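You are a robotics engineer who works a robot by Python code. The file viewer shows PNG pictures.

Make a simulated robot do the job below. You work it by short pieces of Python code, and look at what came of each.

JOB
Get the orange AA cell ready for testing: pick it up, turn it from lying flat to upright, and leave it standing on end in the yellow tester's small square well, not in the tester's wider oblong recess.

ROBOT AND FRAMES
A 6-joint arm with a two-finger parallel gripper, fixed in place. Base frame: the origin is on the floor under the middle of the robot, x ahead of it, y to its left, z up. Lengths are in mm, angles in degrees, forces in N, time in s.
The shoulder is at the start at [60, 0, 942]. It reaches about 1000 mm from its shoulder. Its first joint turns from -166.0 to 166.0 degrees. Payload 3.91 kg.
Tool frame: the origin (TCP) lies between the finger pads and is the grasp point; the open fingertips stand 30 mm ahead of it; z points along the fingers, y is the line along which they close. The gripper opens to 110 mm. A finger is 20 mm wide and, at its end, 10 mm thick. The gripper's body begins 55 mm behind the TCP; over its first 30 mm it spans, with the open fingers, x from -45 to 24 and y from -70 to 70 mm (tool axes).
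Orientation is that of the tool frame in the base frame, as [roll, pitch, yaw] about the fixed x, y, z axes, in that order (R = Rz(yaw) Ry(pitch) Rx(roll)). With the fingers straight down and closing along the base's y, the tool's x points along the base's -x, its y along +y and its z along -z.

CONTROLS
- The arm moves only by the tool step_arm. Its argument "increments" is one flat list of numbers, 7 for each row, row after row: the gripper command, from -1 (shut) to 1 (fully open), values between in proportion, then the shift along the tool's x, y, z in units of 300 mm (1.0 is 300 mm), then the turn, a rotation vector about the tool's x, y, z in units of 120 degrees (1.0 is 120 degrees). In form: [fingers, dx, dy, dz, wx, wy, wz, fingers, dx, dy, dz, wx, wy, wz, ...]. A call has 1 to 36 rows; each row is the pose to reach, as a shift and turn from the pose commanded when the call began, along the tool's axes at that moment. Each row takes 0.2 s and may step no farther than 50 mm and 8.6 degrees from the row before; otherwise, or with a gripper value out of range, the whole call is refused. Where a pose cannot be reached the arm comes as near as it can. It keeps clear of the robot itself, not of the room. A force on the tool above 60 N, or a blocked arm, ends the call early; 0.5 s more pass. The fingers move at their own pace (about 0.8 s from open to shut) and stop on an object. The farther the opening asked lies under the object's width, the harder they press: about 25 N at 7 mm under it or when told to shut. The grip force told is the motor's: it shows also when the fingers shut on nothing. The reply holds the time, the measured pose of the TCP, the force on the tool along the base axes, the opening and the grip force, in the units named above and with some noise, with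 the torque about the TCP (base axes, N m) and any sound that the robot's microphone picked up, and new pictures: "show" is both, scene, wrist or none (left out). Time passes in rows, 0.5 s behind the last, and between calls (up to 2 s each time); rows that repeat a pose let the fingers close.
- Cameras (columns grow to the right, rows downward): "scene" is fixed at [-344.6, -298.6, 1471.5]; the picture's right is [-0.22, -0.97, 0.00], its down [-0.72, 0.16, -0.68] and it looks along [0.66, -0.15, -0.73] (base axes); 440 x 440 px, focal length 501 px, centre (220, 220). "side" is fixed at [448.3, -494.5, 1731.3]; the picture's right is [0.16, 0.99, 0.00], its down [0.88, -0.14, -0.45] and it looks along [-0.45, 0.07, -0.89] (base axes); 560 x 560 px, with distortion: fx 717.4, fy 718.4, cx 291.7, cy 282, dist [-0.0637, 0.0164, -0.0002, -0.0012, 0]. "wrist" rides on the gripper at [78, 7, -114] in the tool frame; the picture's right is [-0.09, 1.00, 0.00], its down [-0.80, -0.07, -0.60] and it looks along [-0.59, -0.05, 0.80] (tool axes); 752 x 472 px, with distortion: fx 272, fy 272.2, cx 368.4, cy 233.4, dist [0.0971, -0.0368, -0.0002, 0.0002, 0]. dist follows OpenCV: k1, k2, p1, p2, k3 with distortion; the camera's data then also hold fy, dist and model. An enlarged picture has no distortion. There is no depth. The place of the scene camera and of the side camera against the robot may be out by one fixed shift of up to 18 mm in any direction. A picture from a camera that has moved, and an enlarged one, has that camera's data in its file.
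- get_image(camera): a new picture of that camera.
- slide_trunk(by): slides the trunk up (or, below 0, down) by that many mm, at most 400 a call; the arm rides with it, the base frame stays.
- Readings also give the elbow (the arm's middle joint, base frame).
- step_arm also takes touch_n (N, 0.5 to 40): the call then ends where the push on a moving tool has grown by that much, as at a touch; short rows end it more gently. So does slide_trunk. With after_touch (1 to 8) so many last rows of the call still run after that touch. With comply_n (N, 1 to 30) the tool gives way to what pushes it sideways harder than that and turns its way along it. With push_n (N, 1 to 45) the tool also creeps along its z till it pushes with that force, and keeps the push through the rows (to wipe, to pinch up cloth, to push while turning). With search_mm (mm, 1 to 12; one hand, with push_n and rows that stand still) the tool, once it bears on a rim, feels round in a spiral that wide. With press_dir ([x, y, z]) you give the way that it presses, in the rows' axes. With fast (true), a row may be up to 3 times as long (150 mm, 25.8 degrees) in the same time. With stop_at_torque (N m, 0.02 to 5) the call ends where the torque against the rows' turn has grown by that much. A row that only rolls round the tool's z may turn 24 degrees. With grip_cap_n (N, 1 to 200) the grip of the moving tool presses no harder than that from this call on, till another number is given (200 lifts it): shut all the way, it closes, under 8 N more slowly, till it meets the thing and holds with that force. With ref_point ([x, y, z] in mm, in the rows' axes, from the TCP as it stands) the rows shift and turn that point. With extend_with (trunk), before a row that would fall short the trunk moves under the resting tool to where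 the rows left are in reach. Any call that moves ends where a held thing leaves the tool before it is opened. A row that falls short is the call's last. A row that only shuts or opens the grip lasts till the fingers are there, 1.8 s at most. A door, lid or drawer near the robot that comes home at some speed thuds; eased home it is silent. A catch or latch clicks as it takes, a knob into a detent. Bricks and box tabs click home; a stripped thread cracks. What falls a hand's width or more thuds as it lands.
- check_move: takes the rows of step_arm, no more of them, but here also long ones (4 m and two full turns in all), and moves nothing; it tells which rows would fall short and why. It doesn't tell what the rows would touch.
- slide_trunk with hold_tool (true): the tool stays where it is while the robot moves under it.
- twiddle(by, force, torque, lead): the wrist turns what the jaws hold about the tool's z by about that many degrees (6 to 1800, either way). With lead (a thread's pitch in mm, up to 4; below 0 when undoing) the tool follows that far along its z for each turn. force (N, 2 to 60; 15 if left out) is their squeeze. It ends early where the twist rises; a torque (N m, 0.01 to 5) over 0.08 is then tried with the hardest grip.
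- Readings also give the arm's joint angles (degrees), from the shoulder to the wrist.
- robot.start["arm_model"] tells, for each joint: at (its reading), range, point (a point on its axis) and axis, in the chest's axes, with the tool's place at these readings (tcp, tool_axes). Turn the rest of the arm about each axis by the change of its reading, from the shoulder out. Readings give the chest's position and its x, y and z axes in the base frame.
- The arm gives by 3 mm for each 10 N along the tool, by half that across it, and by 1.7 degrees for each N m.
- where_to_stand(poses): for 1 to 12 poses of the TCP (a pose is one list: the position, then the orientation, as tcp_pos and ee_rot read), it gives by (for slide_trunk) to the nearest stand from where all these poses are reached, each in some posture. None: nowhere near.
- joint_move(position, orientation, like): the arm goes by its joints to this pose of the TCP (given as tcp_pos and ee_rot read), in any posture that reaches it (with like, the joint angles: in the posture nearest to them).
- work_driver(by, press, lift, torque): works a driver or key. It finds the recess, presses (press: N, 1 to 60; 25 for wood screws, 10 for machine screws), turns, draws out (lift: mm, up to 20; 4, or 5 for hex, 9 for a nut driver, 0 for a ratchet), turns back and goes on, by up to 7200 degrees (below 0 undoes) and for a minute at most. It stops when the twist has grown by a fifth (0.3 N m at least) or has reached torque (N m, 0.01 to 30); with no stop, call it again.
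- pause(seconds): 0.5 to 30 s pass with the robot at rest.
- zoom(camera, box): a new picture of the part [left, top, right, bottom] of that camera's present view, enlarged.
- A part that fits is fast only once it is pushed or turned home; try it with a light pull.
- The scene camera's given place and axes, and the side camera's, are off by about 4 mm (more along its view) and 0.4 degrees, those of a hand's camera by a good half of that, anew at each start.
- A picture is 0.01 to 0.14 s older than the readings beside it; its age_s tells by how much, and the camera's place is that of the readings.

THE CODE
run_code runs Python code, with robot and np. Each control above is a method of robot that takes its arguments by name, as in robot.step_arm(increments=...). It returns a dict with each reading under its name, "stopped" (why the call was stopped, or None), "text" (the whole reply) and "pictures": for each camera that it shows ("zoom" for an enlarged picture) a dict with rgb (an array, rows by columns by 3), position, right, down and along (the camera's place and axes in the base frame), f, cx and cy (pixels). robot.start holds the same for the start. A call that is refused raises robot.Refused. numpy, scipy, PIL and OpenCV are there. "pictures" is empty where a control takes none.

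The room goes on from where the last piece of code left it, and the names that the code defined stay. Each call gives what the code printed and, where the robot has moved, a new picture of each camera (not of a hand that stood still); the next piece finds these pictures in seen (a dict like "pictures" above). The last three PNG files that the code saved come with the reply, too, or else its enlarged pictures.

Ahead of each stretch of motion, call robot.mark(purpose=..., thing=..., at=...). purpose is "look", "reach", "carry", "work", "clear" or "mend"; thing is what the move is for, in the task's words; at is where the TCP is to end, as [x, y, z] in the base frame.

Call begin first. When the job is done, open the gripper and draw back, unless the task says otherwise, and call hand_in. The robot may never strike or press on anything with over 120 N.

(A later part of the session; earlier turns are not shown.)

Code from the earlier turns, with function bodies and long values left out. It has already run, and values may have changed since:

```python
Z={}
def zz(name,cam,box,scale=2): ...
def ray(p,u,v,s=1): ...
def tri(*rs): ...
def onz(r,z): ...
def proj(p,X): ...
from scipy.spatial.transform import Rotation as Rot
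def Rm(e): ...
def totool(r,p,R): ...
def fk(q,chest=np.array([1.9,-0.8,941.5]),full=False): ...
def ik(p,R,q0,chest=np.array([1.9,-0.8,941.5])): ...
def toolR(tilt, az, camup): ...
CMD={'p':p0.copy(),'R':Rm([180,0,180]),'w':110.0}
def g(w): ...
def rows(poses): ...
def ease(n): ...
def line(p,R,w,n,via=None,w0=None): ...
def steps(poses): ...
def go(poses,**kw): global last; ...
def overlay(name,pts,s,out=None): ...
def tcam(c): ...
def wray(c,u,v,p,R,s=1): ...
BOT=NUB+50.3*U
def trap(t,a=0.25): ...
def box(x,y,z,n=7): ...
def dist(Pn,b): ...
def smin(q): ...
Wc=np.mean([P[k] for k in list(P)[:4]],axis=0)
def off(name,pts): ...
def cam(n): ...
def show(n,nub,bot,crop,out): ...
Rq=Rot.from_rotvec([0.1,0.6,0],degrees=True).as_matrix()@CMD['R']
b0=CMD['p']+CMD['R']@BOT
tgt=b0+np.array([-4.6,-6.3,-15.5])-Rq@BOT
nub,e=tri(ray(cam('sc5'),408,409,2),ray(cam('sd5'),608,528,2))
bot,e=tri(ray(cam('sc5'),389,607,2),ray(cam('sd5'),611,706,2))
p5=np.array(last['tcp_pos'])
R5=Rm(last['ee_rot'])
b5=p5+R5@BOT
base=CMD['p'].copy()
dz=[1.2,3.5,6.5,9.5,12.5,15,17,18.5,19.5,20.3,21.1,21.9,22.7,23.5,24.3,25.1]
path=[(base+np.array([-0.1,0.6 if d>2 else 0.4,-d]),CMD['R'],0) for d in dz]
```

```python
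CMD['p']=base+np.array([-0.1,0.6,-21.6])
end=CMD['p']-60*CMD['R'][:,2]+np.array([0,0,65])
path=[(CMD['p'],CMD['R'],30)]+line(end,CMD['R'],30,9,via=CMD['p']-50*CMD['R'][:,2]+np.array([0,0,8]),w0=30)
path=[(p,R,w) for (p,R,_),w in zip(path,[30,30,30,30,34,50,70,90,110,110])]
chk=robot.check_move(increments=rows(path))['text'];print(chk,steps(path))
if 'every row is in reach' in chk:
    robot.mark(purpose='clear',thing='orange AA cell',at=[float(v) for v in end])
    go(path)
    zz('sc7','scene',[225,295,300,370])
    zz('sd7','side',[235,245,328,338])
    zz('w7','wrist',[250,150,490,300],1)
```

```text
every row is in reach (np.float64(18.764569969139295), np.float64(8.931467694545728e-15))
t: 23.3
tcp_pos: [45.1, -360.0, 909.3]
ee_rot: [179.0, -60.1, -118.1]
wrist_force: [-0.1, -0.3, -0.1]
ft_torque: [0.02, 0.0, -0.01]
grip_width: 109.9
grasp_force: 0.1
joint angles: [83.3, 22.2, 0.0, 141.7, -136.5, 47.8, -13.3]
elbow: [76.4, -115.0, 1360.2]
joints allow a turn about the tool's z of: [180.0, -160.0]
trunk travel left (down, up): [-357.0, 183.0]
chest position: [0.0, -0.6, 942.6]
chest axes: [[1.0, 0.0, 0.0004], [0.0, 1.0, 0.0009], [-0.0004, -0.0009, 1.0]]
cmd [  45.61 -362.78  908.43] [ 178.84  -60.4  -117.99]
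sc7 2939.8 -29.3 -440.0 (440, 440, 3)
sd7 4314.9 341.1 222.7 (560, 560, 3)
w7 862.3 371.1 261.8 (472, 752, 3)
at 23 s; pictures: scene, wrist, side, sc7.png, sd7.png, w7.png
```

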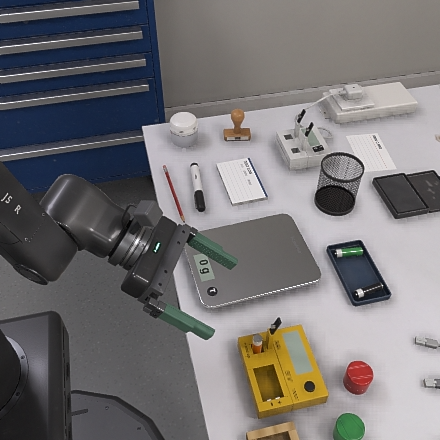

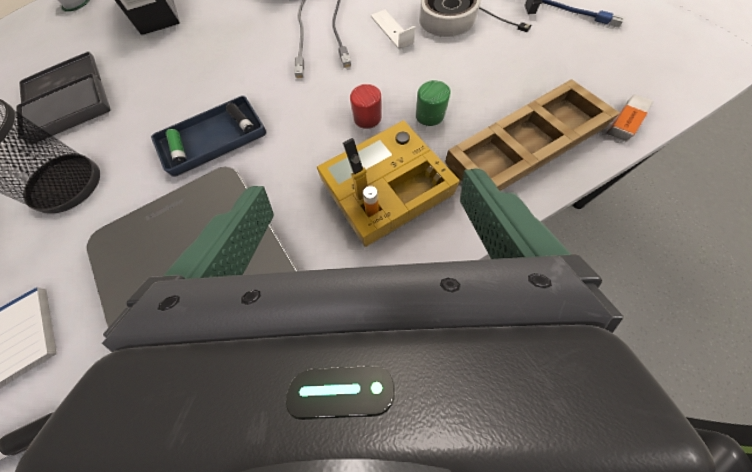

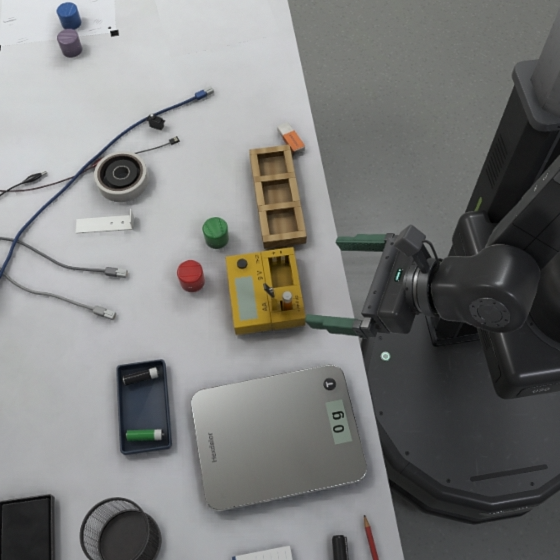

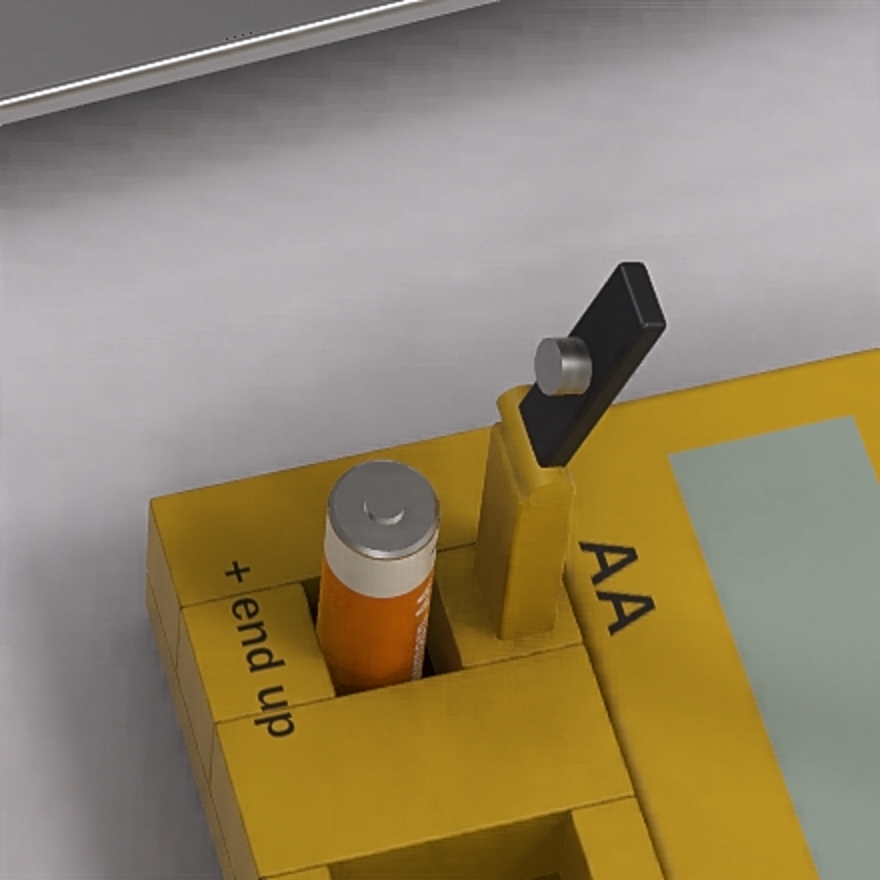

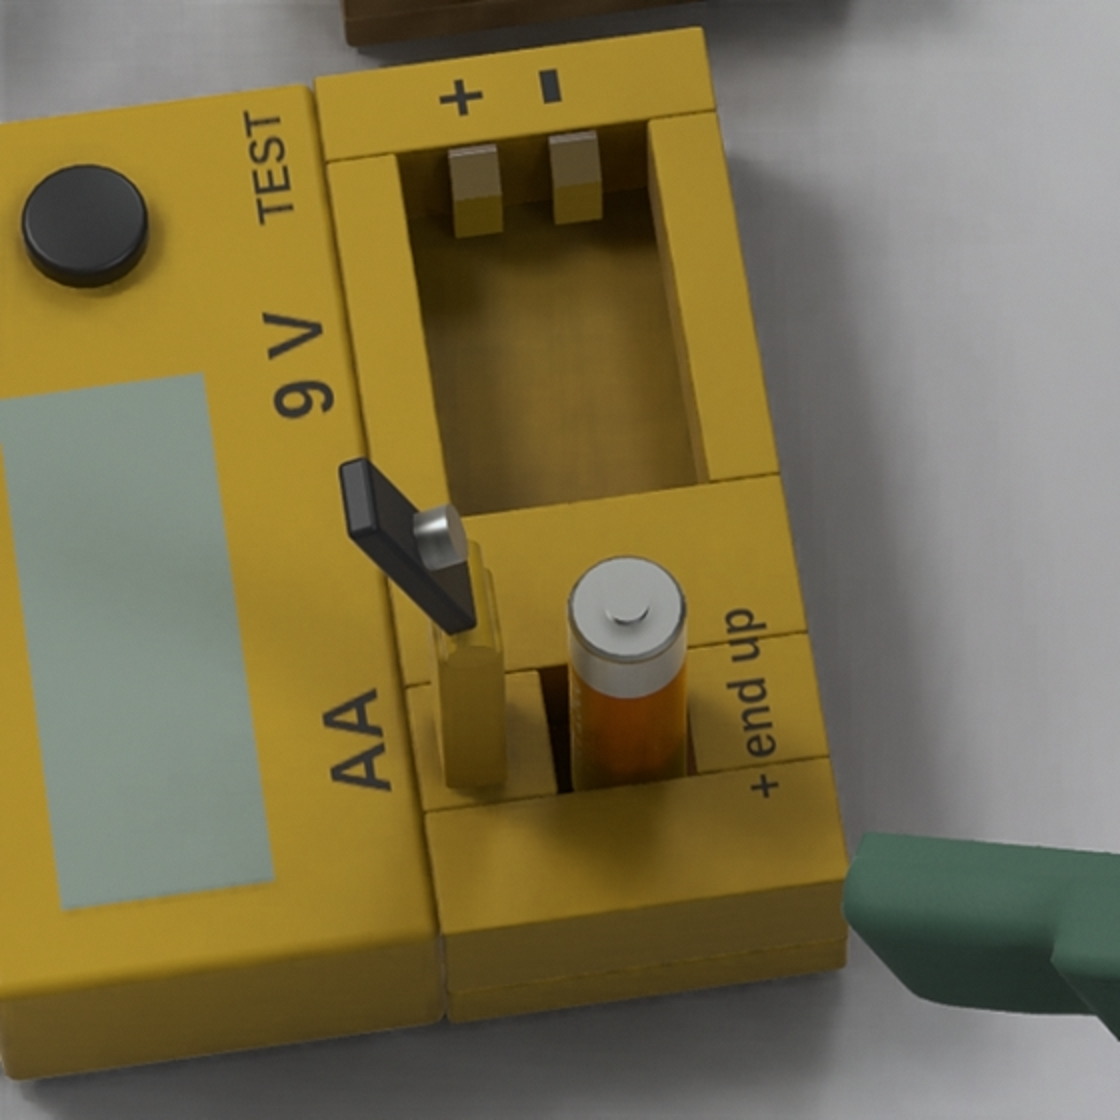

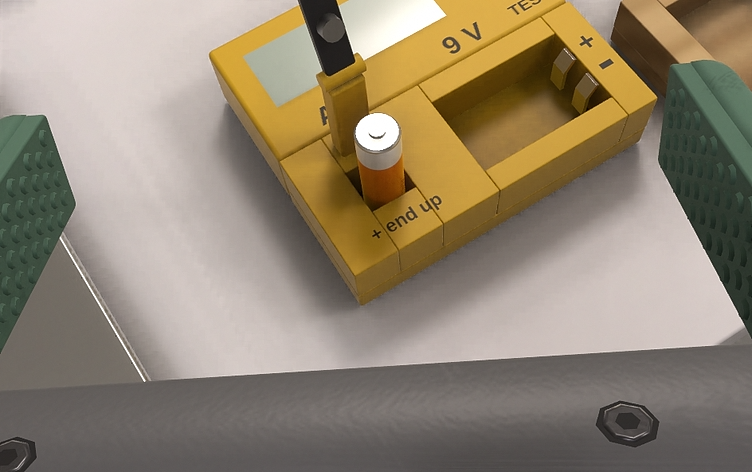

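Request:
hand_in()

```text
Handed in.
```

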